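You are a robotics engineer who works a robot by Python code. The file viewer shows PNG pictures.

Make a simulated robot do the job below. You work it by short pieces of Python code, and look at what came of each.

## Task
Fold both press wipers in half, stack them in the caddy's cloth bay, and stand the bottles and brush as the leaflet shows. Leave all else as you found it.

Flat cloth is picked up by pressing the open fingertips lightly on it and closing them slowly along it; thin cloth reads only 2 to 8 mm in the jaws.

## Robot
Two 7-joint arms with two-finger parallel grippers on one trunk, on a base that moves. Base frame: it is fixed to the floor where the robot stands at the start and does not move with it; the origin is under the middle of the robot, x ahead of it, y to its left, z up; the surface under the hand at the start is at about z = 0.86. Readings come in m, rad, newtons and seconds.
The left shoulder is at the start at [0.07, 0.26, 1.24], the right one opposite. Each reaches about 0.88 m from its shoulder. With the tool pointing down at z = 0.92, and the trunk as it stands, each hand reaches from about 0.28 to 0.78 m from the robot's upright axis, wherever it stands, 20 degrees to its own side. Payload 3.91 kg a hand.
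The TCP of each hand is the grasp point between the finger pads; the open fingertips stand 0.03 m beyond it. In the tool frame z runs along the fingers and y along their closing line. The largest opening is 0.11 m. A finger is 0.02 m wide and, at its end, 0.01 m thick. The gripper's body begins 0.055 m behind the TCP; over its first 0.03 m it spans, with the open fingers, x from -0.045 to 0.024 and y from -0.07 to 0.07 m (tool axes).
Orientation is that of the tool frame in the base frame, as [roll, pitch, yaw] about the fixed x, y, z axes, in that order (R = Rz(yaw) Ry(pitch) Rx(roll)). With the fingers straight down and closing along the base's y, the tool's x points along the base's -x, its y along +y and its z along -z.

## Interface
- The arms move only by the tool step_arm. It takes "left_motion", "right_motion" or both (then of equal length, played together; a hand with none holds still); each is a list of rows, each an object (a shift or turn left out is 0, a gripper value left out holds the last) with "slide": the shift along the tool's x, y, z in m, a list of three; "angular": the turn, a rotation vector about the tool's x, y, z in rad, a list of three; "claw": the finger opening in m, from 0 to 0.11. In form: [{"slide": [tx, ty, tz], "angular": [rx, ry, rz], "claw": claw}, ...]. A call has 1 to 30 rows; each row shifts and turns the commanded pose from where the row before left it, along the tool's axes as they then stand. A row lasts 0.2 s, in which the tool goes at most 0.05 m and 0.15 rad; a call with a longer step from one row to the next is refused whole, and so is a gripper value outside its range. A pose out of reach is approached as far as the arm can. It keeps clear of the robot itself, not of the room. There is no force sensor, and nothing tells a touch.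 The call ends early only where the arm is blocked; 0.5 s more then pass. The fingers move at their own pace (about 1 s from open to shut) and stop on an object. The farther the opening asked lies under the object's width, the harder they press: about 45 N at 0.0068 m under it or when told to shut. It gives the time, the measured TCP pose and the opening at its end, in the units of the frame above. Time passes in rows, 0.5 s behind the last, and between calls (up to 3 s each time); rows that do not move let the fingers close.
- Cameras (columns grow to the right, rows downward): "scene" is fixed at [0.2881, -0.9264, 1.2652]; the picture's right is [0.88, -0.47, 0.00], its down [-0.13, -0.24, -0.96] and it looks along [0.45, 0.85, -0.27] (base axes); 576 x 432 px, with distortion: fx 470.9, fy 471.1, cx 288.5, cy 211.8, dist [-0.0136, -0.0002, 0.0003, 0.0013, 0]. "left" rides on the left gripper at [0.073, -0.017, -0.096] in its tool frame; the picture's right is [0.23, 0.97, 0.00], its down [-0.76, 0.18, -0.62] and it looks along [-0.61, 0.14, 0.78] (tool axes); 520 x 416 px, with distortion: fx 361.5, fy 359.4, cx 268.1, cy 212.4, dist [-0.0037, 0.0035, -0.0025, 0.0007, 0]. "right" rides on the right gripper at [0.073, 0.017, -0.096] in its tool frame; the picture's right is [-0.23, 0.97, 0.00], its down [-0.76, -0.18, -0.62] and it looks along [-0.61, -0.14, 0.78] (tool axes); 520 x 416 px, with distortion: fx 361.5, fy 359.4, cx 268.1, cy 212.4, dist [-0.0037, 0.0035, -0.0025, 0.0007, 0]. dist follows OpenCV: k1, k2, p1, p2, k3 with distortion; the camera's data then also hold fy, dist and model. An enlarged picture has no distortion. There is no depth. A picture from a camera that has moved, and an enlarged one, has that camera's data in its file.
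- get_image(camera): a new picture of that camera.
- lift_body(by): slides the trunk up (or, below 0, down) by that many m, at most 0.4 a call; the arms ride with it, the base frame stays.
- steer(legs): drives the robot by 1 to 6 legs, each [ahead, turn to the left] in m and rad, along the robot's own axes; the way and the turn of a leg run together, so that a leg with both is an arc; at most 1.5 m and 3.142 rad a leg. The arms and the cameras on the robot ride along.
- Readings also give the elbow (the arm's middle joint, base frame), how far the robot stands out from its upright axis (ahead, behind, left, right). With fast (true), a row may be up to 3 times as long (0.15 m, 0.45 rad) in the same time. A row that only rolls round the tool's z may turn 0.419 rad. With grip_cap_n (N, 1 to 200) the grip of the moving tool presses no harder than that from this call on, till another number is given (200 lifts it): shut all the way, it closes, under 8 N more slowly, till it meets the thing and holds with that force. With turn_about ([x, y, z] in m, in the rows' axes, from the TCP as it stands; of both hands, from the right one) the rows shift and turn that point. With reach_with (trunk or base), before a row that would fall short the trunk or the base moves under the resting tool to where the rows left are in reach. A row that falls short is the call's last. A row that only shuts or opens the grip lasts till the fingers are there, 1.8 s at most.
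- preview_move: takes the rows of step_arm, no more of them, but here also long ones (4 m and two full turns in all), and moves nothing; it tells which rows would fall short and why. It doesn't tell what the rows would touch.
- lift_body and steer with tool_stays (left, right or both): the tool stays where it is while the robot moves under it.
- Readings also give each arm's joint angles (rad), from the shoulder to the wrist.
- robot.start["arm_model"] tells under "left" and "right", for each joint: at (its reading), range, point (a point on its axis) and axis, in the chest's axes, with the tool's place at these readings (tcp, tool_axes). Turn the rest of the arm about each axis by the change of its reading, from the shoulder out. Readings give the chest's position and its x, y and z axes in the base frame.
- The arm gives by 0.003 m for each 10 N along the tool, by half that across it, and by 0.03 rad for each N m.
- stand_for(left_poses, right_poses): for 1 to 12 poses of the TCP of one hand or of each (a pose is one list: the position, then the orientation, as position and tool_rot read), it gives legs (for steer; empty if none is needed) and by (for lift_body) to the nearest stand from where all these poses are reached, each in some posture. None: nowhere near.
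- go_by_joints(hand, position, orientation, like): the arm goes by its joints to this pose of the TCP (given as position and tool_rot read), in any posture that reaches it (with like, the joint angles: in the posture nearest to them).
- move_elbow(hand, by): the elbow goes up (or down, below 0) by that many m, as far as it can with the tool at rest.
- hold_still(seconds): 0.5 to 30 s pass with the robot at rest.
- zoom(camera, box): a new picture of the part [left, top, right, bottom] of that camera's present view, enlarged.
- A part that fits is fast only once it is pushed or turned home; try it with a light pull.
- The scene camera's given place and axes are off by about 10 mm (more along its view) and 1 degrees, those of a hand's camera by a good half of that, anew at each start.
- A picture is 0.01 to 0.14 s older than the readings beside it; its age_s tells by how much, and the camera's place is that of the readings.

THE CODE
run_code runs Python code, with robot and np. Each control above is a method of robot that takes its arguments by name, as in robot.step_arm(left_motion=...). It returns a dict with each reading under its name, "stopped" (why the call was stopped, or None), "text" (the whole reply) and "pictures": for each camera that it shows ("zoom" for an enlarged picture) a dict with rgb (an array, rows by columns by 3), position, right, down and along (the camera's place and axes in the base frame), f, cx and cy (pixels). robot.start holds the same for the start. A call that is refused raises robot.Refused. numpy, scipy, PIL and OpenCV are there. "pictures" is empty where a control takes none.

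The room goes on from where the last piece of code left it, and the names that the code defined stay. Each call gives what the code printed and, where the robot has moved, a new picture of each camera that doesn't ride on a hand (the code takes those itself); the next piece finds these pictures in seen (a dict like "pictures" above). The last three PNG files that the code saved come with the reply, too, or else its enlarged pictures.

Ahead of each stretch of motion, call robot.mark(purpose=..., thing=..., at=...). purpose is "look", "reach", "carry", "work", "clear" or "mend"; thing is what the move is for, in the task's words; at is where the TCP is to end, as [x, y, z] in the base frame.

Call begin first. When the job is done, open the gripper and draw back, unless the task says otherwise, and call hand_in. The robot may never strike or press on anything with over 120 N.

Request:
begin()

```text
The code runs in /workdir/runs/start0.
t: 0.0
left_position: [0.5864, 0.2, 1.0572]
left_tool_rot: [3.141, 0.001, -3.141]
left_gripper_width: 0.11
left_joint angles: [1.862, 0.372, -1.827, 1.44, -1.459, 0.288, 2.618]
left_elbow: [0.4194, 0.3706, 1.3369]
right_position: [0.569, -0.2325, 1.0559]
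right_tool_rot: [-3.141, 0.0, -3.14]
right_gripper_width: 0.11
right_joint angles: [1.878, 0.473, -1.829, 1.559, -1.459, 0.274, 2.635]
right_elbow: [0.4087, -0.4051, 1.3362]
trunk travel left (down, up): [-0.75, 0.19]
robot x, y, heading: [0.0002, -0.0008, -0.002]
stands out: [0.639, 0.284, 0.447, 0.482]
chest position: [0.0, -0.0009, 1.2395]
chest axes: [[1.0, 0.0, -0.0002], [0.0, 1.0, 0.0], [0.0002, 0.0, 1.0]]
at 0 s; pictures: scene
```

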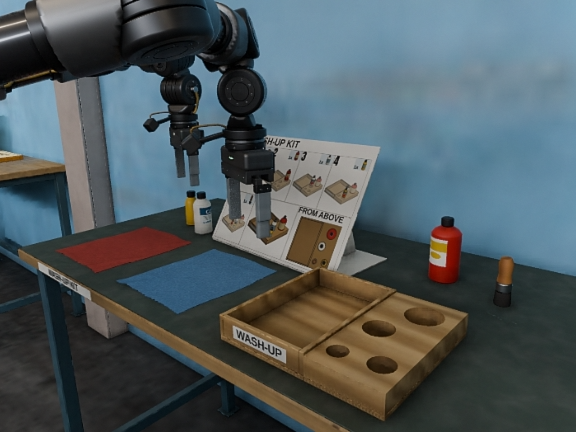

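```python
from PIL import Image
import json
print(robot.start.keys())
print(robot.start['text'])
print(robot.start['arm_model'])
def save(p,name):
    Image.fromarray(p['rgb']).save(name)
def cam(p): return {k:v for k,v in p.items() if k!='rgb'}
P={}
for c in ['left','right','scene']:
    r=robot.get_image(camera=c); P[c+'0']=r['pictures'][c]; print(cam(P[c+'0']))
save(P['left0'],'l0.png'); save(P['right0'],'r0.png')
r=robot.zoom(camera='scene',box=[205,125,395,280]); P['leaf']=r['pictures']['zoom']; save(P['leaf'],'leaf.png'); print(cam(P['leaf']),P['leaf']['rgb'].shape)
```

```text
dict_keys(['stopped', 'text', 't', 'left_position', 'left_tool_rot', 'left_gripper_width', 'left_joint angles', 'left_elbow', 'right_position', 'right_tool_rot', 'right_gripper_width', 'right_joint angles', 'right_elbow', 'trunk travel left (down, up)', 'robot x, y, heading', 'stands out', 'chest position', 'chest axes', 'pictures', 'arm_model'])
t: 0.0
left_position: [0.5864, 0.2, 1.0572]
left_tool_rot: [3.141, 0.001, -3.141]
left_gripper_width: 0.11
left_joint angles: [1.862, 0.372, -1.827, 1.44, -1.459, 0.288, 2.618]
left_elbow: [0.4194, 0.3706, 1.3369]
right_position: [0.569, -0.2325, 1.0559]
right_tool_rot: [-3.141, 0.0, -3.14]
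right_gripper_width: 0.11
right_joint angles: [1.878, 0.473, -1.829, 1.559, -1.459, 0.274, 2.635]
right_elbow: [0.4087, -0.4051, 1.3362]
trunk travel left (down, up): [-0.75, 0.19]
robot x, y, heading: [0.0002, -0.0008, -0.002]
stands out: [0.639, 0.284, 0.447, 0.482]
chest position: [0.0, -0.0009, 1.2395]
chest axes: [[1.0, 0.0, -0.0002], [0.0, 1.0, 0.0], [0.0002, 0.0, 1.0]]
{'left': {'at': [1.86209, 0.37245, -1.82788, 1.4392, -1.45997, 0.28815, 2.61852], 'range': [[-1.15192, 2.96706], [-0.40143, 2.56563], [-2.56563, 2.56563], [0.03491, 2.51327], [-1.46608, 1.46608], [-2.00713, 2.00713], [-3.00197, 3.00197]], 'point': [[0.0697, 0.1878, 0.0001], [0.0697, 0.2602, 0.0001], [0.171, 0.3015, 0.0305], [0.42, 0.3699, 0.097], [0.5673, 0.1886, 0.0812], [0.5864, 0.1996, 0.0069], [0.5864, 0.1996, -0.0481]], 'axis': [[0.0, -1.0, 0.0], [-0.2875, 0.0, 0.9578], [-0.8921, -0.3639, -0.2678], [0.1894, 0.2369, -0.9529], [-0.8306, -0.479, -0.2841], [-0.4996, 0.8663, 0.0], [0.0, 0.0, 1.0]], 'slides': [False, False, False, False, False, False, False], 'tcp': [0.5864, 0.1996, -0.1831], 'tool_axes': [[-1.0, 0.0, 0.0], [0.0, 1.0, 0.0], [0.0, 0.0, -1.0]]}, 'right': {'at': [1.87763, 0.47298, -1.82858, 1.55788, -1.45997, 0.27384, 2.63562], 'range': [[-1.15192, 2.96706], [-0.40143, 2.56563], [-2.56563, 2.56563], [0.03491, 2.51327], [-1.46608, 1.46608], [-2.00713, 2.00713], [-3.00197, 3.00197]], 'point': [[0.0697, -0.1878, 0.0001], [0.0697, -0.2601, 0.0001], [0.1661, -0.3118, 0.0306], [0.4062, -0.4058, 0.0985], [0.5502, -0.2219, 0.0822], [0.5686, -0.232, 0.0076], [0.5686, -0.232, -0.0474]], 'axis': [[0.0, -1.0, 0.0], [0.3023, 0.0, -0.9532], [0.8486, -0.4555, 0.2692], [-0.1817, 0.2269, 0.9568], [0.8421, -0.4666, 0.2705], [0.4846, 0.8747, 0.0002], [0.0003, 0.0001, -1.0]], 'slides': [False, False, False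, False, False, False, False], 'tcp': [0.5686, -0.232, -0.1824], 'tool_axes': [[-1.0, -0.0001, -0.0003], [-0.0001, 1.0, 0.0001], [0.0003, 0.0001, -1.0]]}}
{'position': array([0.5144, 0.1829, 1.1529]), 'right': array([-0.2278,  0.9737,  0.0012]), 'down': array([0.7618, 0.1775, 0.6231]), 'along': array([ 0.6065,  0.1428, -0.7822]), 'f': 361.5, 'cx': 268.1, 'cy': 212.4, 'fy': 359.4, 'dist': array([-0.0037,  0.0035, -0.0025,  0.0007,  0.    ]), 'model': 'radial', 'age_s': 0.036}
{'position': array([ 0.4971, -0.2154,  1.1534]), 'right': array([ 2.271e-01,  9.739e-01, -1.000e-04]), 'down': array([ 0.7616, -0.1775,  0.6231]), 'along': array([ 0.6069, -0.1417, -0.7821]), 'f': 361.5, 'cx': 268.1, 'cy': 212.4, 'fy': 359.4, 'dist': array([-0.0037,  0.0035, -0.0025,  0.0007,  0.    ]), 'model': 'radial', 'age_s': 0.029}
{'position': array([ 0.2881, -0.9264,  1.2652]), 'right': array([ 0.8846, -0.4664,  0.    ]), 'down': array([-0.1257, -0.2384, -0.963 ]), 'along': array([ 0.4491,  0.8518, -0.2695]), 'f': 470.9, 'cx': 288.5, 'cy': 211.8, 'fy': 471.1, 'dist': array([-0.0136, -0.0002,  0.0003,  0.0013,  0.    ]), 'model': 'radial', 'age_s': 0.081}
{'position': array([ 0.2881, -0.9264,  1.2652]), 'right': array([ 0.8846, -0.4664,  0.    ]), 'down': array([-0.1257, -0.2384, -0.963 ]), 'along': array([ 0.4491,  0.8518, -0.2695]), 'f': 1320.4, 'cx': 255.8, 'cy': 243.7, 'age_s': 0.081} (435, 576, 3)
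at 0 s; pictures: l0.png, r0.png, leaf.png
```

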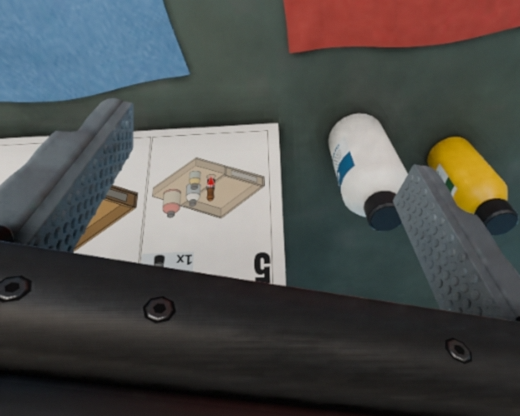

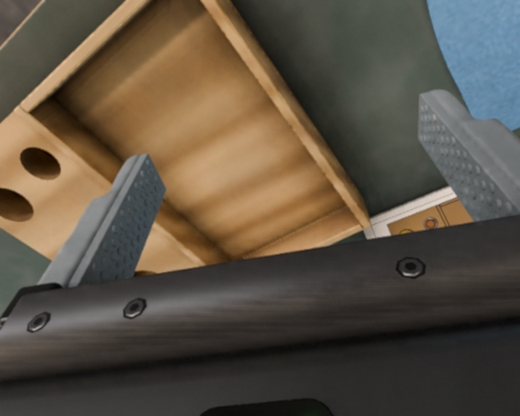

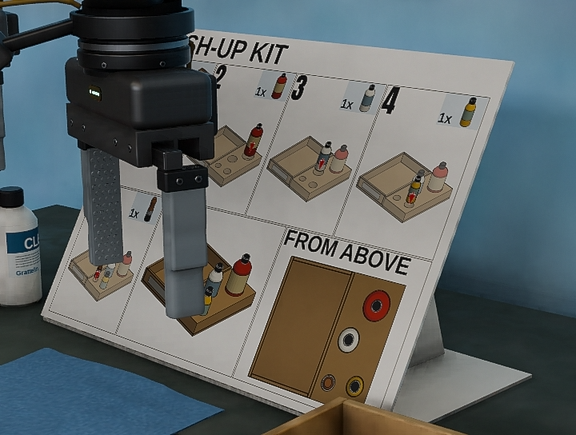

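```python
def zoom(c,box,name):
    r=robot.zoom(camera=c,box=box); p=r['pictures']['zoom']; P[name]=p; save(p,name+'.png'); return p
zoom('scene',[275,195,360,275],'z1')
zoom('scene',[265,135,375,215],'z2')
zoom('scene',[210,180,300,260],'z3')
```

```text
at 0 s; pictures: z1.png, z2.png, z3.png
```

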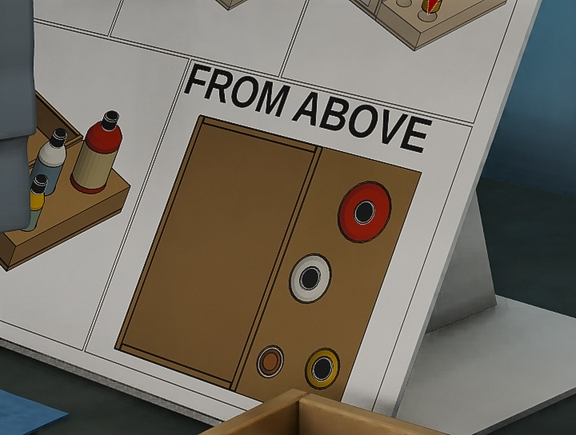

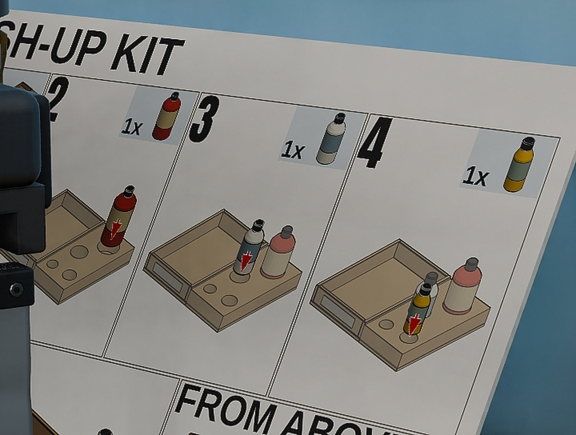

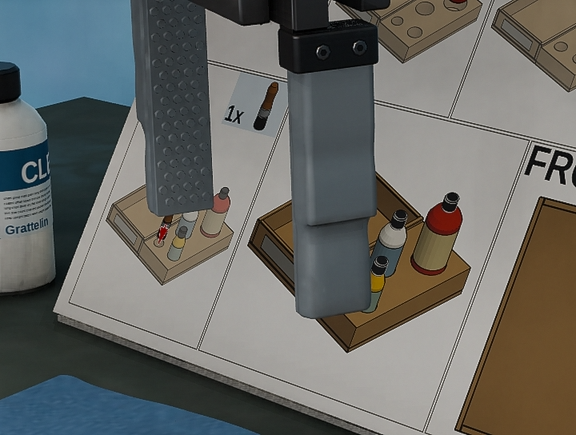

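```python
zoom('scene',[205,255,485,430],'z4')
zoom('scene',[45,185,295,330],'z5')
zoom('scene',[405,200,535,320],'z6')
```

```text
at 0 s; pictures: z4.png, z5.png, z6.png
```

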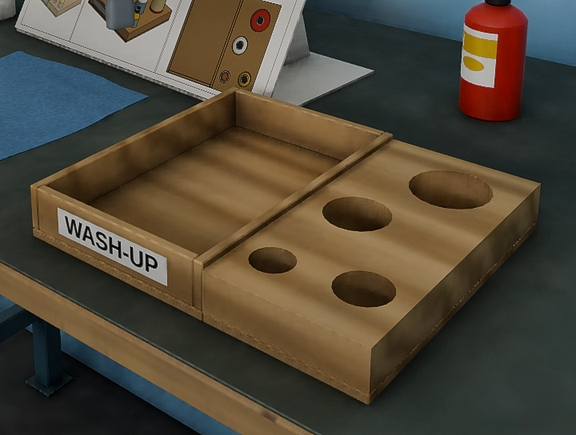

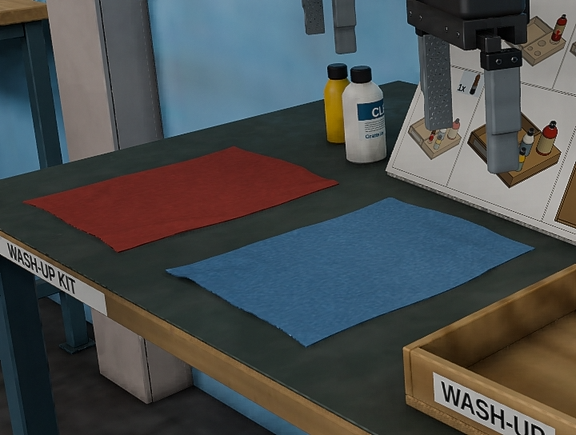

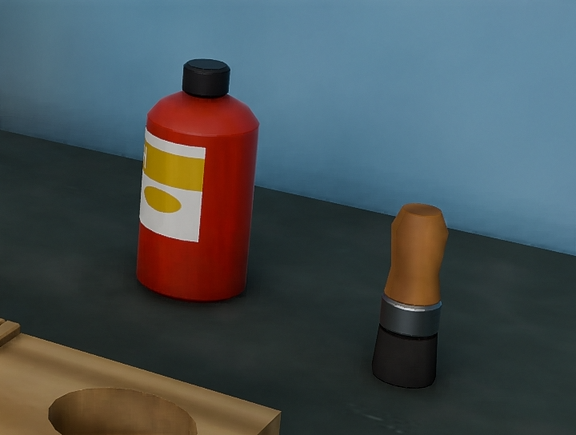

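```python
import cv2
from scipy.spatial.transform import Rotation as Rot
np.set_printoptions(precision=4,suppress=True,linewidth=160)
def ray(p,u,v):
    f=p['f']; fy=p.get('fy',f)
    if 'dist' in p:
        K=np.array([[f,0,p['cx']],[0,fy,p['cy']],[0,0,1]])
        x,y=cv2.undistortPoints(np.array([[[u,v]]],float),K,np.array(p['dist'],float))[0,0]
    else: x,y=(u-p['cx'])/f,(v-p['cy'])/fy
    d=x*np.array(p['right'])+y*np.array(p['down'])+np.array(p['along'])
    return np.array(p['position'],float),d/np.linalg.norm(d)
def onz(p,u,v,z):
    o,d=ray(p,u,v); return o+d*(z-o[2])/d[2]
def proj(p,X):
    X=np.array(X,float)-p['position']; z=X@p['along']; x=X@p['right']/z; y=X@p['down']/z
    if 'dist' in p:
        k1,k2,p1,p2,k3=p['dist']; r2=x*x+y*y; s=1+k1*r2+k2*r2*r2
        x,y=x*s+2*p1*x*y+p2*(r2+2*x*x), y*s+p1*(r2+2*y*y)+2*p2*x*y
    return np.array([p['f']*x+p['cx'],p.get('fy',p['f'])*y+p['cy']])
def tri(*obs):
    A=np.zeros((3,3));b=np.zeros(3);rs=[ray(*o) for o in obs]
    for o,d in rs:
        M=np.eye(3)-np.outer(d,d);A+=M;b+=M@o
    X=np.linalg.solve(A,b)
    return X,[round(float(np.linalg.norm(np.cross(X-o,d))),4) for o,d in rs]
z5=P['z5'];z4=P['z4'];z6=P['z6']
for n,uv in dict(r_nl=(24,201),r_fl=(234,147),r_fr=(339,183),r_nr=(118,251),b_nl=(165,270),b_fl=(390,197),b_fr=(534,247),b_nr=(305,346)).items():
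    print(n,onz(z5,*uv,0.862))
print(tri((z5,339,183),(P['left0'],290,53)))
print(tri((z5,390,197),(P['left0'],189,74)))
print('capW',tri((z5,361,69),(P['left0'],385,216)))
print('capY',tri((z5,337,67),(P['left0'],501,220)))
print('cad far left top',tri((z4,236,87),(P['right0'],371,226)))
print('cad front div top',tri((z4,203,263),(P['right0'],20,108)))
for n,uv in dict(fl=(33,236),fr=(368,404),br=(537,228)).items(): print(n,onz(z4,*uv,0.86))
print('red',onz(z6,191,284,0.86),'brush',onz(z6,404,375,0.86))
```

```text
r_nl [0.286 0.305 0.862]
r_fl [0.5255 0.3968 0.862 ]
r_fr [0.6019 0.2041 0.862 ]
r_nr [0.3593 0.1121 0.862 ]
b_nl [0.3921 0.045  0.862 ]
b_fl [0.6375 0.1337 0.862 ]
b_fr [ 0.7137 -0.0637  0.862 ]
b_nr [ 0.4668 -0.1582  0.862 ]
(array([0.5956, 0.2158, 0.8565]), [0.0094, 0.0094])
(array([0.6302, 0.1406, 0.8565]), [0.0099, 0.0099])
capW (array([0.6554, 0.2961, 0.9641]), [0.0077, 0.0077])
capY (array([0.6521, 0.3923, 0.9473]), [0.0087, 0.0087])
cad far left top (array([ 0.7485, -0.1721,  0.8964]), [0.0104, 0.0104])
cad front div top (array([ 0.5678, -0.4229,  0.8968]), [0.0094, 0.0094])
fl [ 0.508  -0.2732  0.86  ]
fr [ 0.6208 -0.5483  0.86  ]
br [ 0.8708 -0.4507  0.86  ]
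red [ 1.0095 -0.2628  0.86  ] brush [ 1.0204 -0.4004  0.86  ]
at 0 s; pictures: none, as the robot has not moved
```

```python
zoom('scene',[215,190,295,250],'f1')
zoom('scene',[150,150,246,222],'f2')
zoom('scene',[165,180,245,240],'f3')
def TR(pos,rot): return np.array(pos,float),Rot.from_euler('xyz',rot).as_matrix()
S0=robot.start
for h,n in(('right','f1'),('left','f2')):
    p,R=TR(S0[h+'_position'],S0[h+'_tool_rot'])
    for sy in(-1,1):
        print(h,sy,[proj(P[n],p+R@[sx*0.01,sy*yy,0.03]).round(0) for yy in(0.055,0.065) for sx in(-1,1)])
    for sy in(-1,1):
        print(' own',sy,[proj(P[h+'0'],p+R@[sx*0.01,sy*yy,0.03]).round(0) for yy in(0.055,0.065) for sx in(-1,1)])
```

```text
right -1 [array([343., 349.]), array([259., 363.]), array([363., 362.]), array([278., 376.])]
right 1 [array([155., 221.]), array([ 78., 232.]), array([140., 211.]), array([ 64., 222.])]
 own -1 [array([151., 203.]), array([131., 165.]), array([131., 207.]), array([108., 170.])]
 own 1 [array([408., 153.]), array([408., 105.]), array([434., 147.]), array([436.,  99.])]
left -1 [array([257., 208.]), array([208., 213.]), array([265., 213.]), array([215., 218.])]
left 1 [array([182., 159.]), array([136., 164.]), array([176., 155.]), array([130., 160.])]
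 own -1 [array([127., 155.]), array([126., 108.]), array([101., 150.]), array([ 98., 102.])]
 own 1 [array([386., 205.]), array([407., 167.]), array([407., 209.]), array([429., 172.])]
at 0 s; pictures: f1.png, f2.png, f3.png
```

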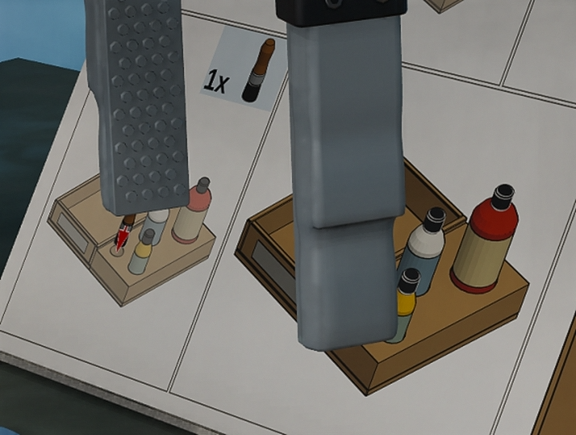

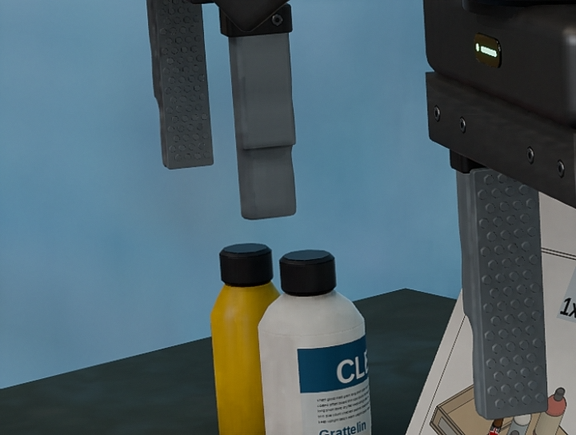

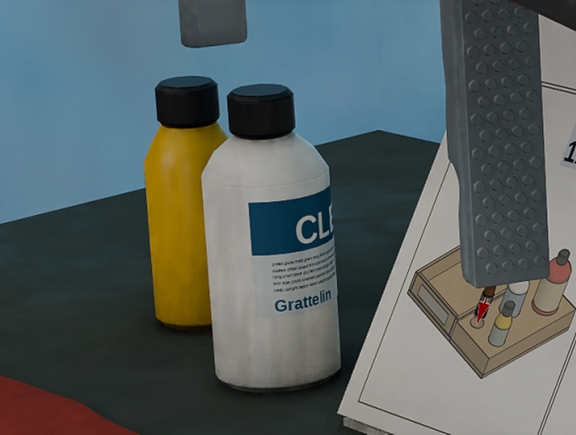

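```python
zoom('left',[70,30,320,230],'hl1')
zoom('left',[310,90,520,258],'hl2')
zoom('right',[0,70,220,246],'hr1')
```

```text
at 0 s; pictures: hl1.png, hl2.png, hr1.png
```

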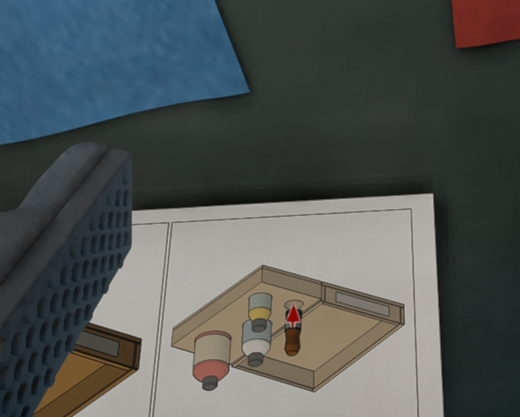

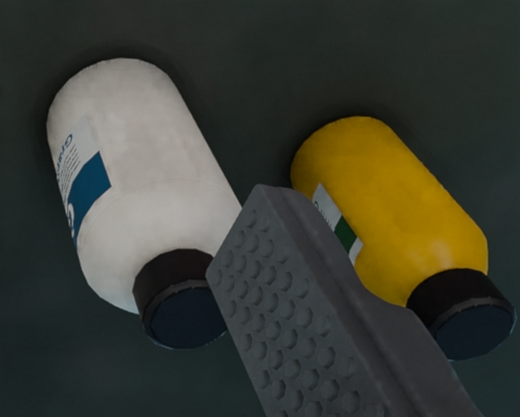

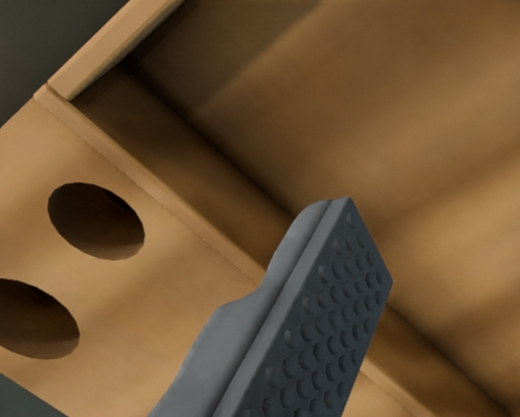

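```python
zoom('right',[320,70,520,250],'hr2')
zoom('scene',[280,290,440,410],'c1')
zoom('scene',[290,255,480,345],'c2')
```

```text
at 0 s; pictures: hr2.png, c1.png, c2.png
```

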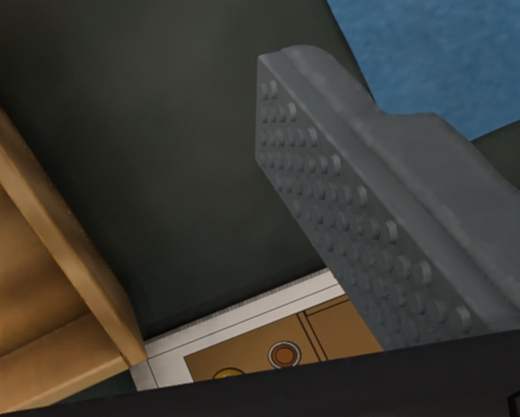

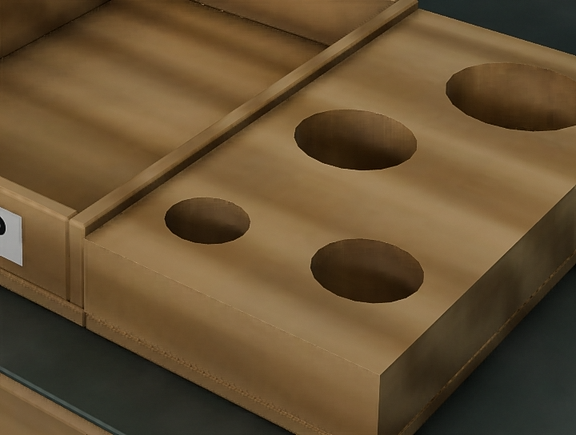

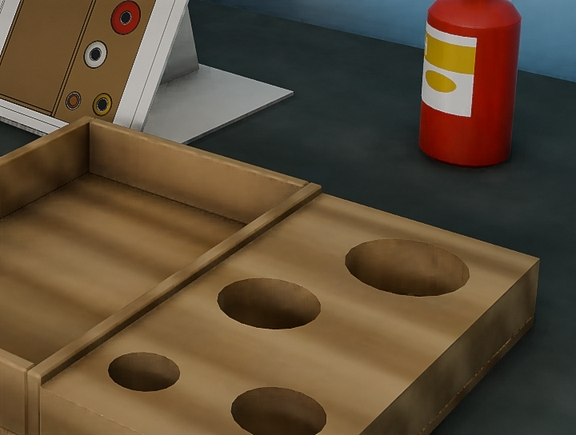

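```python
zoom('scene',[50,215,200,285],'c3')
zoom('scene',[108,240,288,325],'c4')
zoom('scene',[210,290,330,380],'c5')
```

```text
at 0 s; pictures: c3.png, c4.png, c5.png
```

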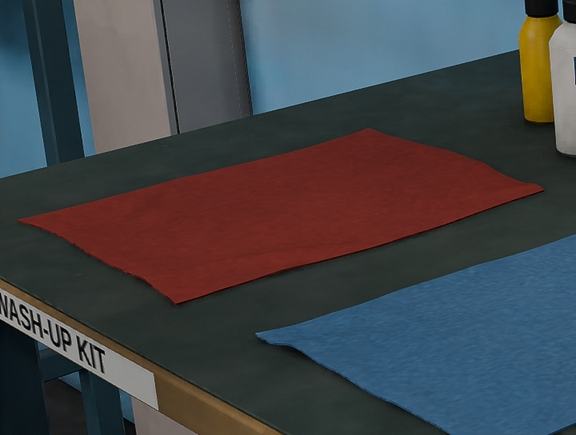

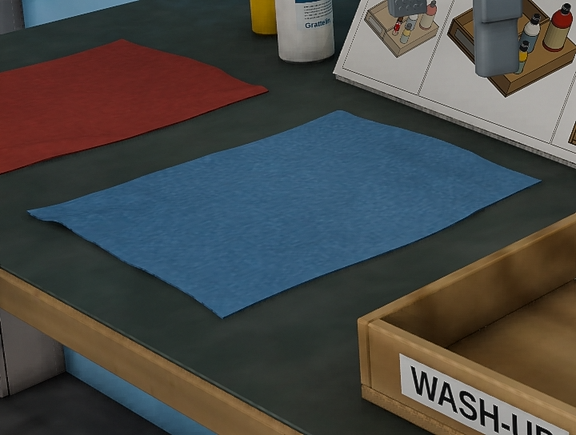

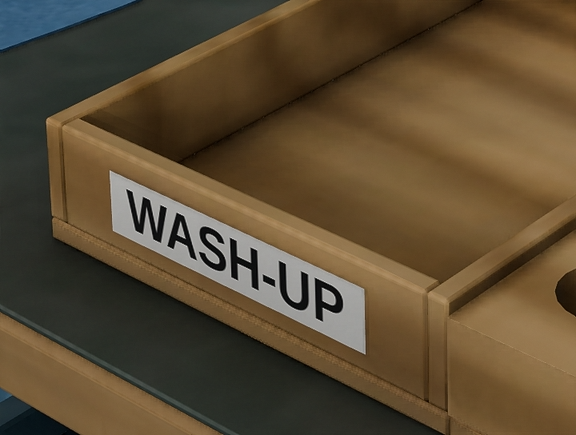

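```python
from scipy.optimize import least_squares
CAMOF={}
for n in ['scene0','leaf','z1','z2','z3','z4','z5','z6','f1','f2','f3','c1','c2','c3','c4','c5']: CAMOF[n]='scene'
for n in ['left0','hl1','hl2']: CAMOF[n]='left'
for n in ['right0','hr1','hr2']: CAMOF[n]='right'
CAL={c:np.zeros(6) for c in('scene','left','right')}
def corr(p,d):
    q={k:v for k,v in p.items()}
    M=np.array([p['right'],p['down'],p['along']],float).T
    U_,_,V_=np.linalg.svd(M); M=U_@V_
    q['position']=np.array(p['position'])+M@d[:3]
    M=M@Rot.from_rotvec(d[3:]).as_matrix()
    q['right'],q['down'],q['along']=M.T
    return q
def C(n): return corr(P[n],CAL[CAMOF[n]])
pl,Rl=TR(S0['left_position'],S0['left_tool_rot']); pr,Rr=TR(S0['right_position'],S0['right_tool_rot'])
def tip(p,R,sx,y): return p+R@[sx*0.01,y,0.03]
KNOWN=[('f1',(188,206),tip(pr,Rr,-1,.055),4),('f1',(110,215),tip(pr,Rr,1,.055),4),('f1',(397,339),tip(pr,Rr,-1,-.064),7),('f1',(307,351),tip(pr,Rr,1,-.064),7),
('f2',(213,164),tip(pl,Rl,-1,.055),3),('f2',(166,168),tip(pl,Rl,1,.055),3),('f2',(295,214),tip(pl,Rl,-1,-.064),5),('f2',(245,220),tip(pl,Rl,1,-.064),5),
('hl1',(132,153),tip(pl,Rl,1,-.055),5),('hl1',(131,247),tip(pl,Rl,-1,-.055),5),('hl2',(256,185),tip(pl,Rl,1,.055),5),('hl2',(206,274),tip(pl,Rl,-1,.055),5),
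('hr1',(351,198),tip(pr,Rr,1,-.055),5),('hr1',(394,284),tip(pr,Rr,-1,-.055),5),('hr2',(259,56),tip(pr,Rr,1,.055),5),('hr2',(256,159),tip(pr,Rr,-1,.055),8)]
FREE={'r_fr':[('c3',(544,188)),('hl1',(456,48))],'b_fl':[('c4',(339,110)),('hl1',(250,92))],
'leafBL':[('f3',(337,414)),('hl1',(433,194))],'leafFr':[('f3',(358,405)),('hl1',(412,209))],'p5':[('f1',(122,306)),('hl1',(263,265))],
'capW':[('f3',(260,90)),('hl2',(188,316))],'capY':[('f3',(187,82)),('hl2',(476,329))],'lbrush':[('z1',(270,361)),('hr2',(285,355))]}
# caddy params: x0,y0,th,zt(table),W,D,Hwall,Hblock,wdiv(right side of divider), t
def cad(cp,a,b,h):  # a: to the right along front, b: depth
    x0,y0,th,zt=cp[:4]; return np.array([x0+b*np.cos(th)+a*np.sin(th),y0+b*np.sin(th)-a*np.cos(th),zt+h])
def cadobs(cp):
    W,D,Hw,Hb,wd,t,ha,hb,fl=cp[4:13]
    return [('c5',(53,236),cad(cp,0,0,0),3),('c5',(46,119),cad(cp,0,0,Hw),3),('c5',(447,300),cad(cp,wd,0,Hw),3),('c5',(429,291),cad(cp,wd-t,0,Hw),3),
    ('c5',(80,119),cad(cp,t,t,Hw),4),('c1',(85,238),cad(cp,wd,0,Hb),3),('c1',(380,375),cad(cp,W,0,Hb),2),('z4',(368,404),cad(cp,W,0,0),2),('c2',(540,258),cad(cp,W,D,Hb),2),('z4',(536,228),cad(cp,W,D,0),2),
    ('c2',(321,186),cad(cp,wd,D,Hw),2),('c2',(90,122),cad(cp,t,D-t,Hw),2),('c2',(89,173),cad(cp,t,D-t,fl),3),('c1',(207,220),cad(cp,ha,hb,Hb),2),
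    ('hr1',(96,220),cad(cp,ha,hb,Hb),2),('hr1',(33,95),cad(cp,wd,0,Hw),3),('hr1',(47,83),cad(cp,wd-t,0,Hw),3),('hr1',(70,101),cad(cp,wd-t,t,Hw),3),('hr1',(124,62),cad(cp,wd-t,t,fl),5),('hr2',(121,353),cad(cp,t,D-t,Hw),4),('right0',(232,260),cad(cp,wd-t,D-t,fl),3)]
CP=np.array([0.508,-0.273,0.37,0.86,0.297,0.268,0.045,0.04,0.165,0.008,0.19,0.04,0.008])
def bundle(show=True):
    global CP,PTS
    names=list(FREE)
    X0=[tri(*[(C(n),*uv) for n,uv in FREE[k]])[0] for k in names]
    def res(x,det=False):
        cal={c:x[6*i:6*i+6] for i,c in enumerate(('scene','left','right'))}; cp=x[18:31]; Xs=x[31:].reshape(-1,3)
        cc={}
        def G(n):
            if n not in cc: cc[n]=corr(P[n],cal[CAMOF[n]])
            return cc[n]
        r=[];L=[]
        for n,uv,X,s in KNOWN+cadobs(cp): e=proj(G(n),X)-uv; r+=list(e/s); L.append((n,uv,e.round(1)))
        for k,X in zip(names,Xs):
            for n,uv in FREE[k]: e=proj(G(n),X)-uv; r+=list(e/2); L.append((k,n,e.round(1)))
            if k in('r_fr','b_fl'): r.append((X[2]-cp[3]-0.003)/0.002)
        r+=list(cal['scene']/([.007,.007,.012]+[.012]*3))
        for c in('left','right'): r+=list(cal[c]/([.004,.004,.006]+[.008]*3))
        r.append((cp[3]-0.86)/0.006)
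        return L if det else np.array(r)
    s=least_squares(res,np.r_[CAL['scene'],CAL['left'],CAL['right'],CP,np.ravel(X0)],x_scale=0.01)
    for i,c in enumerate(('scene','left','right')): CAL[c]=s.x[6*i:6*i+6]
    CP=s.x[18:31]; PTS=dict(zip(names,s.x[31:].reshape(-1,3)))
    sd=np.sqrt(np.diag(np.linalg.inv(s.jac.T@s.jac)))
    print('cost',s.cost,len(s.fun)); print(CAL); print('CP',CP,'\nsd',sd[18:31]); print(PTS)
    if show:
        for l in res(s.x,True): print(l)
bundle()
```

```text
cost 12.693358182646476 127
{'scene': array([ 0.0049,  0.0081, -0.0001,  0.0032, -0.0157,  0.0181]), 'left': array([-0.0022,  0.0012,  0.0005, -0.0049, -0.0032,  0.0001]), 'right': array([-0.0053,  0.0043, -0.0043, -0.0092, -0.0024, -0.0014])}
CP [ 0.4978 -0.2722  0.3772  0.8583  0.2995  0.2574  0.0435  0.0385  0.1725  0.0078  0.2017  0.0391  0.0077] 
sd [0.0009 0.0018 0.0041 0.0018 0.0027 0.0026 0.0009 0.001  0.0018 0.0005 0.0019 0.0007 0.0019]
{'r_fr': array([0.5884, 0.214 , 0.8619]), 'b_fl': array([0.6223, 0.1414, 0.8605]), 'leafBL': array([0.6447, 0.2194, 0.8645]), 'leafFr': array([0.6507, 0.212 , 0.8692]), 'p5': array([0.679 , 0.1569, 0.8899]), 'capW': array([0.6442, 0.2885, 0.9735]), 'capY': array([0.6404, 0.3792, 0.9592]), 'lbrush': array([ 0.762 , -0.1176,  0.8876])}
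('f1', (188, 206), array([ 1.2, -0.7]))
('f1', (110, 215), array([2.7, 2.4]))
('f1', (397, 339), array([-2.8, -2.4]))
('f1', (307, 351), array([2.4, 0.9]))
('f2', (213, 164), array([ 0.2, -2. ]))
('f2', (166, 168), array([ 1.2, -0.9]))
('f2', (295, 214), array([-0.6, -2.6]))
('f2', (245, 220), array([-0.2, -2.7]))
('hl1', (132, 153), array([ 0. , -1.7]))
('hl1', (131, 247), array([1.3, 4. ]))
('hl2', (256, 185), array([ 1.3, -5.8]))
('hl2', (206, 274), array([-2. ,  0.7]))
('hr1', (351, 198), array([-0.9, -3. ]))
('hr1', (394, 284), array([1. , 0.1]))
('hr2', (259, 56), array([-1.2, -0.7]))
('hr2', (256, 159), array([-1.2,  4.1]))
('c5', (53, 236), array([1.9, 0.1]))
('c5', (46, 119), array([1.1, 0.6]))
('c5', (447, 300), array([0.3, 1.3]))
('c5', (429, 291), array([-2.8,  0.7]))
('c5', (80, 119), array([ 0.5, -1.2]))
('c1', (85, 238), array([-1.1, -0.1]))
('c1', (380, 375), array([-0.2, -1.1]))
('z4', (368, 404), array([ 0.9, -0.2]))
('c2', (540, 258), array([-0.3,  0.6]))
('z4', (536, 228), array([0.6, 0.2]))
('c2', (321, 186), array([ 1.1, -0.5]))
('c2', (90, 122), array([-1.7,  0.3]))
('c2', (89, 173), array([-0.5,  0.2]))
('c1', (207, 220), array([-0.1,  0.6]))
('hr1', (96, 220), array([0.3, 0. ]))
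('hr1', (33, 95), array([-0.2,  1. ]))
('hr1', (47, 83), array([-0.1, -0.5]))
('hr1', (70, 101), array([-0.4,  1. ]))
('hr1', (124, 62), array([-1.8, -2.5]))
('hr2', (121, 353), array([1.7, 1.5]))
('right0', (232, 260), array([0.4, 0.6]))
('r_fr', 'c3', array([0.4, 0.3]))
('r_fr', 'hl1', array([ 0.1, -0.1]))
('b_fl', 'c4', array([-1.4,  0. ]))
('b_fl', 'hl1', array([-0.4,  0.6]))
('leafBL', 'f3', array([ 0.5, -0.3]))
('leafBL', 'hl1', array([ 0.2, -0.6]))
('leafFr', 'f3', array([ 0.9, -0.5]))
('leafFr', 'hl1', array([ 0.4, -1. ]))
('p5', 'f1', array([-0.6,  0.5]))
('p5', 'hl1', array([-0.3,  0.8]))
('capW', 'f3', array([-0.3,  0.2]))
('capW', 'hl2', array([-0.1,  0.3]))
('capY', 'f3', array([-1.1,  0.7]))
('capY', 'hl2', array([-0.3,  0.9]))
('lbrush', 'z1', array([-0.2,  0.2]))
('lbrush', 'hr2', array([0. , 0.2]))
at 0 s; pictures: none, as the robot has not moved
```

```python
ZT=0.859
TH=CP[2]; U=np.array([np.cos(TH),np.sin(TH),0]); V=np.array([-np.sin(TH),np.cos(TH),0]); Z=np.array([0,0,1.])
def uv(X): return np.array([X@U,X@V,X[2]])
def W(u,v,z): return u*U+v*V+z*Z
CL={}
for k,n,pts in(('red','c3',[(17,220),(369,128),(544,188),(176,303)]),('blue','c4',[(27,211),(339,110),(542,181),(223,318)])):
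    Q=np.array([onz(C(n),*q,ZT+0.003) for q in pts]); CL[k]=Q
    print(k,[uv(q)[:2] for q in Q],'centre',uv(Q.mean(0)),'sides',np.linalg.norm(Q-np.roll(Q,-1,0),axis=1))
    d=(Q[1]-Q[0]+Q[2]-Q[3]); e=(Q[0]-Q[3]+Q[1]-Q[2]);print(np.degrees(np.arctan2(d[1],d[0])),np.degrees(np.arctan2(e[1],e[0]))-90)
print('caddy',uv(cad(CP,0,0,0)),uv(cad(CP,CP[4],CP[5],0)),np.degrees(TH))
zb=CP[3]+CP[7]
for k,n,c,l,r in(('brush','c1',(207,220),(164,218),(250,222)),('yellow','c1',(367,270),(311,265),(424,276)),('white','c1',(356,139),(294,134),(417,145)),('red','c2',(407,267),(345,260),(469,273))):
    print(k,uv(onz(C(n),*c,zb)),np.linalg.norm(onz(C(n),*l,zb)-onz(C(n),*r,zb)))
print('edge',[uv(onz(C('scene0'),*q,ZT)) for q in[(19,251),(120,305),(340,428)]])
print('edge',[uv(onz(C('c5'),*q,ZT)) for q in[(0,308),(220,433)]],[uv(onz(C('c3'),*q,ZT)) for q in[(0,277),(260,425)]])
print('back',[uv(onz(C('scene0'),*q,ZT)) for q in[(217,198),(400,237),(570,274)]])
print({k:uv(v) for k,v in PTS.items()})
print('red',uv(onz(C('z6'),191,284,ZT)),'brush',uv(onz(C('z6'),404,375,ZT)))
for k,q in dict(legFL=(72,430),legBL=(229,414)).items(): print(k,uv(onz(C('scene0'),*q,0)))
```

```text
red [array([0.3704, 0.2094]), array([0.6307, 0.2033]), array([ 0.6258, -0.0174]), array([ 0.3667, -0.0115])] centre [0.4984 0.0959 0.862 ] sides [0.2603 0.2208 0.2592 0.221 ]
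20.29746215014295 20.49876877361264
blue [array([ 0.3728, -0.0892]), array([ 0.6287, -0.1019]), array([ 0.6215, -0.3227]), array([ 0.3646, -0.3156])] centre [ 0.4969 -0.2073  0.862 ] sides [0.2562 0.2209 0.257  0.2266]
19.409581839394086 19.635926610680443
caddy [ 0.3625 -0.4364  0.8583] [ 0.62   -0.736   0.8583] 21.612969589043523
brush [ 0.402  -0.6379  0.8968] 0.032987321973896276
yellow [ 0.4118 -0.7023  0.8968] 0.04049988838262743
white [ 0.4916 -0.6504  0.8968] 0.05065425683856634
red [ 0.5685 -0.6865  0.8968] 0.06207071658986517
edge [array([0.3148, 0.2895, 0.859 ]), array([ 0.3204, -0.1951,  0.859 ]), array([ 0.3171, -0.7022,  0.859 ])]
edge [array([ 0.3217, -0.4571,  0.859 ]), array([ 0.32  , -0.5579,  0.859 ])] [array([0.3225, 0.1215, 0.859 ]), array([ 0.3188, -0.1891,  0.859 ])]
back [array([0.994 , 0.3139, 0.859 ]), array([ 0.9966, -0.4147,  0.859 ]), array([ 0.9935, -0.8094,  0.859 ])]
{'r_fr': array([ 0.6259, -0.0178,  0.8619]), 'b_fl': array([ 0.6306, -0.0978,  0.8605]), 'leafBL': array([ 0.6801, -0.0335,  0.8645]), 'leafFr': array([ 0.683 , -0.0426,  0.8692]), 'p5': array([ 0.6891, -0.1043,  0.8899]), 'capW': array([0.7052, 0.0309, 0.9735]), 'capY': array([0.7351, 0.1166, 0.9592]), 'lbrush': array([ 0.6651, -0.39  ,  0.8876])}
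red [ 0.811  -0.6142  0.859 ] brush [ 0.7687 -0.7442  0.859 ]
legFL [0.4927 0.6551 0.    ]
legBL [0.9403 0.2617 0.    ]
at 0 s; pictures: none, as the robot has not moved
```

```python
from scipy.interpolate import PchipInterpolator
from scipy.spatial.transform import Slerp
LAST=dict(robot.start)
def pose(h,r=None):
    r=r or LAST; return TR(r[h+'_position'],r[h+'_tool_rot'])
def Rtool(xdir_ang,tilt_axis=None,tilt=0):
    x=np.array([np.cos(xdir_ang),np.sin(xdir_ang),0]); z=-Z; R=np.array([x,np.cross(z,x),z]).T
    if tilt_axis is not None: R=Rot.from_rotvec(np.array(tilt_axis)*tilt).as_matrix()@R
    return R
def torows(start,poses,claws=None):
    p,R=start; rows=[]
    for i,(q,Q) in enumerate(poses):
        row={'slide':[float(a) for a in R.T@(q-p)],'angular':[float(a) for a in Rot.from_matrix(R.T@Q).as_rotvec()]}
        if claws is not None and claws[i] is not None: row['claw']=float(claws[i])
        rows.append(row); p,R=q,Q
    return rows
def prev(L=None,Rr_=None):
    kw={}
    if L: kw['left_motion']=torows(pose('left'),L)
    if Rr_: kw['right_motion']=torows(pose('right'),Rr_)
    r=robot.preview_move(**kw); print(r['text']); return r
def mid(k):
    Q=CL[k]; c=Q.mean(0); e=(Q[0]+Q[1]-Q[2]-Q[3])/2; e[2]=0; e/=np.linalg.norm(e); return c,e
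c,e=mid('red'); a=np.arctan2(e[1],e[0])
for d in(0.07,):
    L=[(np.r_[(c+d*e)[:2],z],Rtool(a)) for z in(0.96,0.889,1.03)]
    Rg=[(np.r_[(c-d*e)[:2],z],Rtool(a+np.pi)) for z in(0.96,0.889,1.03)]
    print(L[1][0],Rg[1][0]); r=prev(L,Rg); print(r.keys())
    print(robot.stand_for(left_poses=[list(p)+list(Rot.from_matrix(R).as_euler('xyz')) for p,R in L],right_poses=[list(p)+list(Rot.from_matrix(R).as_euler('xyz')) for p,R in Rg])['text'])
# leaflet plane
A,B_,C_=PTS['leafFr'],PTS['p5'],PTS['lbrush']
zoom('scene',[0,100,160,340],'bg'); zoom('scene',[30,270,260,432],'bg2'); zoom('scene',[120,0,320,200],'hand')
```

```text
[0.4035 0.3383 0.889 ] [0.4525 0.2072 0.889 ]
right hand would fall short: row 1, 2, 3 (row 1: joint 2, 5 at its end (1 is at the shoulder); short by 0.065 m and 0.262 rad; no clear posture reaches the last pose from here; it does with the tool turned by [0.244, -0.105, 0.0] rad about the base axes; with reach_with the robot looks for a place from which the rows are in reach)
dict_keys(['stopped', 'text', 'right hand would fall short', 'pictures'])
legs: [[0.0, -1.571], [-0.075, 0.0], [0.0, 1.571]]
by: -0.1
at 0 s; pictures: scene, bg.png, bg2.png, hand.png
```

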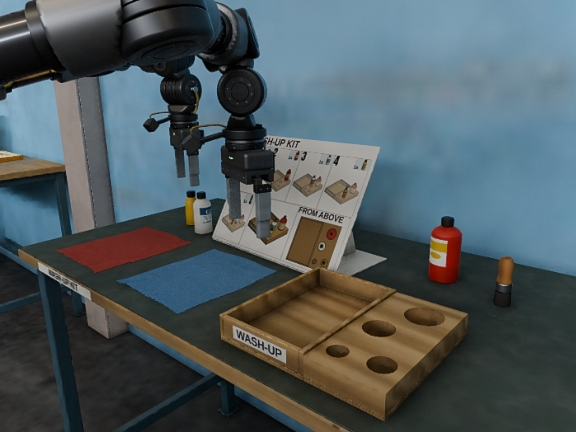

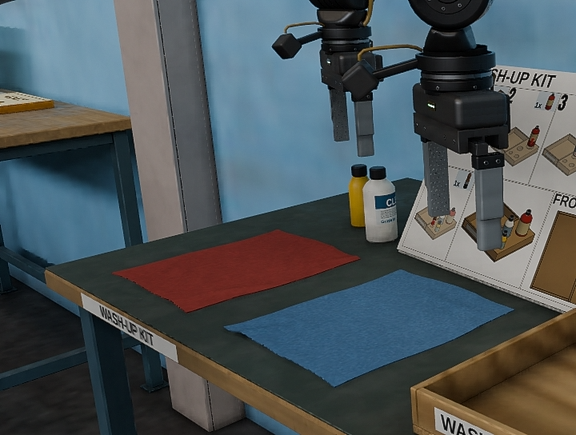

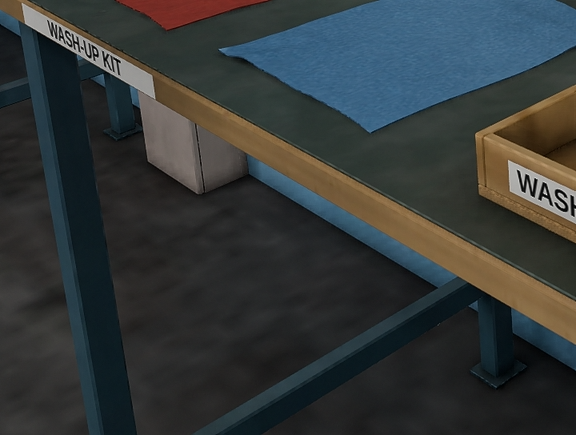

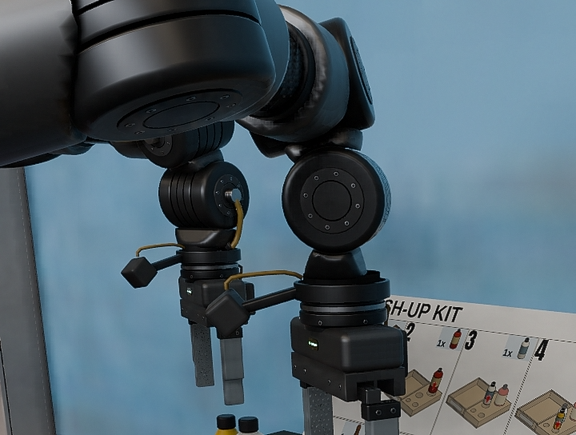

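```python
AM=robot.start['arm_model']
def rodr(a,t):
    K=np.array([[0,-a[2],a[1]],[a[2],0,-a[0]],[-a[1],a[0],0]]); return np.eye(3)+np.sin(t)*K+(1-np.cos(t))*K@K
MD={h:dict(q0=np.array(m['at']),lim=np.array(m['range']),pt=np.array(m['point']),ax=np.array(m['axis'])/np.linalg.norm(m['axis'],axis=1)[:,None],tcp=np.array(m['tcp']),R=np.array(m['tool_axes']).T) for h,m in AM.items()}
def fk(h,q):
    m=MD[h]; R=np.eye(3); t=np.zeros(3); pts=[];axs=[]
    for i in range(7):
        pts.append(R@m['pt'][i]+t); axs.append(R@m['ax'][i])
        Ri=rodr(m['ax'][i],q[i]-m['q0'][i]); t=t+R@(m['pt'][i]-Ri@m['pt'][i]); R=R@Ri
    return R@m['tcp']+t,R@m['R'],np.array(pts),np.array(axs)
def ik(h,p,R,q=None,n=60,marg=0.03):
    m=MD[h]; q=np.array(m['q0'] if q is None else q,float); lo=m['lim'][:,0]+marg; hi=m['lim'][:,1]-marg; q=np.clip(q,lo,hi)
    for it in range(n):
        pp,RR,pts,axs=fk(h,q); e=np.r_[p-pp,0.3*Rot.from_matrix(R@RR.T).as_rotvec()]
        if np.linalg.norm(e)<2e-4: break
        J=np.r_[np.cross(axs,pp-pts).T,0.3*axs.T]; act=np.ones(7,bool)
        for _ in range(3):
            Ja=J*act; dq=Ja.T@np.linalg.solve(Ja@Ja.T+4e-4*np.eye(6),e)
            bad=((q<=lo+1e-9)&(dq<0))|((q>=hi-1e-9)&(dq>0))
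            if not bad.any(): break
            act&=~bad
        dq*=min(1,0.4/max(1e-9,abs(dq).max())); q=np.clip(q+dq,lo,hi)
    return q,np.linalg.norm(e)
def tochest(b,p,R):  # b=(x,y,heading,zchest)
    Rb=Rot.from_euler('z',b[2]).as_matrix(); return Rb.T@(p-[b[0],b[1],b[3]]),Rb.T@R
def stand(u,v,hd,z=1.2395): X=W(u,v,0); return (X[0],X[1],TH+np.radians(hd),z)
def reach(h,b,p,R):
    pp,RR=tochest(b,p,R); q=MD[h]['q0'].copy()
    # seed wrist roll
    best=None
    for q7 in(1.3,-1.3):
        q[6]=q7; s=ik(h,pp,RR,q)
        if best is None or s[1]<best[1]: best=s
        if best[1]<1e-3: break
    return best
def pair(c,e,z,d=0.07,tilt=0):
    a=np.arctan2(e[1],e[0])
    return (np.r_[(c+d*e)[:2],z],Rtool(a,e,tilt)),(np.r_[(c-d*e)[:2],z],Rtool(a+np.pi,e,tilt))
def okpair(b,prs):
    return max(max(reach('left',b,*l)[1],reach('right',b,*r)[1]) for l,r in prs)
RED=[pair(*mid('red'),z) for z in(0.889,1.04)]; BLUE=[pair(*mid('blue'),z) for z in(0.889,1.04)]
BAY=[pair(W(0.491,-0.40,0),U,1.03),pair(W(0.491,-0.575,0),U,0.905,tilt=0.35)]
print(BAY[1][0][1][:,2]@V)
for z in(1.2395,1.16):
  for nm,prs,uu,vv,hs in(('red',RED,0,0,range(-25,30,10)),('blue',BLUE,0,0,range(-45,10,10)),('red',RED,.03,-.33,range(10,70,10)),('blue',BLUE,.03,-.33,range(-20,40,10)),('bay',BAY,.03,-.33,range(-70,0,10))):
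    print(z,nm,uu,vv,[(h,round(okpair(stand(uu,vv,h,z),prs),3)) for h in hs])
```

```text
0.34289780745545134
1.2395 red 0 0 [(-25, np.float64(0.073)), (-15, np.float64(0.019)), (-5, np.float64(0.0)), (5, np.float64(0.0)), (15, np.float64(0.0)), (25, np.float64(0.0))]
1.2395 blue 0 0 [(-45, np.float64(0.039)), (-35, np.float64(0.0)), (-25, np.float64(0.0)), (-15, np.float64(0.0)), (-5, np.float64(0.0)), (5, np.float64(0.04))]
1.2395 red 0.03 -0.33 [(10, np.float64(0.134)), (20, np.float64(0.058)), (30, np.float64(0.007)), (40, np.float64(0.001)), (50, np.float64(0.039)), (60, np.float64(0.101))]
1.2395 blue 0.03 -0.33 [(-20, np.float64(0.052)), (-10, np.float64(0.0)), (0, np.float64(0.0)), (10, np.float64(0.0)), (20, np.float64(0.0)), (30, np.float64(0.0))]
1.2395 bay 0.03 -0.33 [(-70, np.float64(0.197)), (-60, np.float64(0.148)), (-50, np.float64(0.097)), (-40, np.float64(0.046)), (-30, np.float64(0.007)), (-20, np.float64(0.058)), (-10, np.float64(0.11))]
1.16 red 0 0 [(-25, np.float64(0.071)), (-15, np.float64(0.016)), (-5, np.float64(0.0)), (5, np.float64(0.0)), (15, np.float64(0.0)), (25, np.float64(0.0))]
1.16 blue 0 0 [(-45, np.float64(0.038)), (-35, np.float64(0.0)), (-25, np.float64(0.0)), (-15, np.float64(0.0)), (-5, np.float64(0.0)), (5, np.float64(0.038))]
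1.16 red 0.03 -0.33 [(10, np.float64(0.124)), (20, np.float64(0.059)), (30, np.float64(0.005)), (40, np.float64(0.006)), (50, np.float64(0.036)), (60, np.float64(0.101))]
1.16 blue 0.03 -0.33 [(-20, np.float64(0.051)), (-10, np.float64(0.0)), (0, np.float64(0.0)), (10, np.float64(0.0)), (20, np.float64(0.0)), (30, np.float64(0.0))]
1.16 bay 0.03 -0.33 [(-70, np.float64(0.181)), (-60, np.float64(0.14)), (-50, np.float64(0.092)), (-40, np.float64(0.048)), (-30, np.float64(0.004)), (-20, np.float64(0.055)), (-10, np.float64(0.107))]
at 0 s; pictures: none, as the robot has not moved
```

```python
import time
t0=time.time()
def good(prs,uu,vv,hs,z=1.2395): return [h for h in hs if okpair(stand(uu,vv,h,z),prs)<0.001]
BAY0=[pair(W(0.491,-0.42,0),U,1.0),pair(W(0.491,-0.575,0),U,0.905,tilt=0.3)]
BAYm=[pair(W(0.491,-0.60,0),U,1.0),pair(W(0.491,-0.47,0),U,0.905,tilt=-0.3)]
for uu in(0.0,0.05,0.10):
  for vv in(-0.2,-0.27,-0.34,-0.41):
    print(uu,vv,'bay',good(BAY0,uu,vv,range(-55,5,5)),'baym',good(BAYm,uu,vv,range(-55,5,5)),'blue',good(BLUE,uu,vv,range(-30,45,5)))
print(time.time()-t0)
```

```text
0.0 -0.2 bay [] baym [] blue [-20, -15, -10, -5, 0, 5, 10, 15, 20]
0.0 -0.27 bay [] baym [-30] blue [-15, -10, -5, 0, 5, 10, 15, 20, 25]
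0.0 -0.34 bay [-30] baym [] blue [-5, 0, 5, 10, 15, 20, 25, 30]
0.0 -0.41 bay [] baym [] blue [5, 10, 15, 20, 25, 30, 35]
0.05 -0.2 bay [] baym [-40] blue [-25, -20, -15, -10, -5, 0, 5, 10, 15, 20, 25]
0.05 -0.27 bay [-40] baym [-35] blue [-15, -10, -5, 0, 5, 10, 15, 20, 25, 30]
0.05 -0.34 bay [] baym [] blue [-5, 0, 5, 10, 15, 20, 25, 30, 35]
0.05 -0.41 bay [-20] baym [-10] blue [0, 5, 10, 15, 20, 25, 30, 35, 40]
0.1 -0.2 bay [-55, -50] baym [-45, -40] blue [-20, -15, -10, -5, 0, 5, 10, 15]
0.1 -0.27 bay [-45] baym [] blue [-10, -5, 0, 5, 10, 15, 20, 25]
0.1 -0.34 bay [-30] baym [] blue [-5, 0, 5, 10, 15, 20, 25, 30, 35]
0.1 -0.41 bay [] baym [-10] blue [0, 5, 10, 15, 20, 25, 30, 35, 40]
20.614415168762207
at 0 s; pictures: none, as the robot has not moved
```

```python
def pair(c,e,z,d=0.07,tilt=0,oL=0,oR=0):
    a=np.arctan2(e[1],e[0]); n=np.cross(Z,e)
    out=[]
    for s,o in((1,oL),(-1,oR)):
        R=Rtool(a+(0 if s>0 else np.pi),n,s*o)   # wrist leans outward
        R=Rot.from_rotvec(e*tilt).as_matrix()@R
        tipp=np.r_[(c+s*d*e)[:2],z-0.03]
        out.append((tipp-0.03*R[:,2],R))
    return tuple(out)
l,r=pair(W(0.491,-0.575,0),U,0.905,oL=.3,oR=.3); print(l[1][:,2]@U,r[1][:,2]@U)
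t0=time.time()
for oL,oR in((0,.25),(.25,.25),(0.15,0.15)):
  BAY0=[pair(W(0.491,-0.42,0),U,1.0,oL=oL,oR=oR),pair(W(0.491,-0.57,0),U,0.905,tilt=0.3,oL=oL,oR=oR)]
  BAYm=[pair(W(0.491,-0.60,0),U,1.0,oL=oL,oR=oR),pair(W(0.491,-0.475,0),U,0.905,tilt=-0.3,oL=oL,oR=oR)]
  for uu in(0.0,0.05):
    for vv in(-0.2,-0.27,-0.34,-0.41):
      print(oL,oR,'|',uu,vv,'bay',good(BAY0,uu,vv,range(-55,5,5)),'baym',good(BAYm,uu,vv,range(-55,5,5)))
print(time.time()-t0)
```

```text
-0.2955202066613396 0.2955202066613396
0 0.25 | 0.0 -0.2 bay [] baym [-45]
0 0.25 | 0.0 -0.27 bay [] baym [-35, -30]
0 0.25 | 0.0 -0.34 bay [] baym []
0 0.25 | 0.0 -0.41 bay [] baym []
0 0.25 | 0.05 -0.2 bay [-55] baym [-50, -45, -40]
0 0.25 | 0.05 -0.27 bay [-45] baym []
0 0.25 | 0.05 -0.34 bay [-30] baym []
0 0.25 | 0.05 -0.41 bay [-20] baym []
0.25 0.25 | 0.0 -0.2 bay [] baym []
0.25 0.25 | 0.0 -0.27 bay [] baym []
0.25 0.25 | 0.0 -0.34 bay [] baym []
0.25 0.25 | 0.0 -0.41 bay [] baym []
0.25 0.25 | 0.05 -0.2 bay [] baym [-50, -45]
0.25 0.25 | 0.05 -0.27 bay [-45] baym []
0.25 0.25 | 0.05 -0.34 bay [] baym []
0.25 0.25 | 0.05 -0.41 bay [] baym []
0.15 0.15 | 0.0 -0.2 bay [] baym []
0.15 0.15 | 0.0 -0.27 bay [] baym [-35]
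0.15 0.15 | 0.0 -0.34 bay [] baym []
0.15 0.15 | 0.0 -0.41 bay [] baym []
0.15 0.15 | 0.05 -0.2 bay [] baym [-45, -40]
0.15 0.15 | 0.05 -0.27 bay [-45] baym []
0.15 0.15 | 0.05 -0.34 bay [] baym []
0.15 0.15 | 0.05 -0.41 bay [] baym []
29.08842396736145
at 0 s; pictures: none, as the robot has not moved
```

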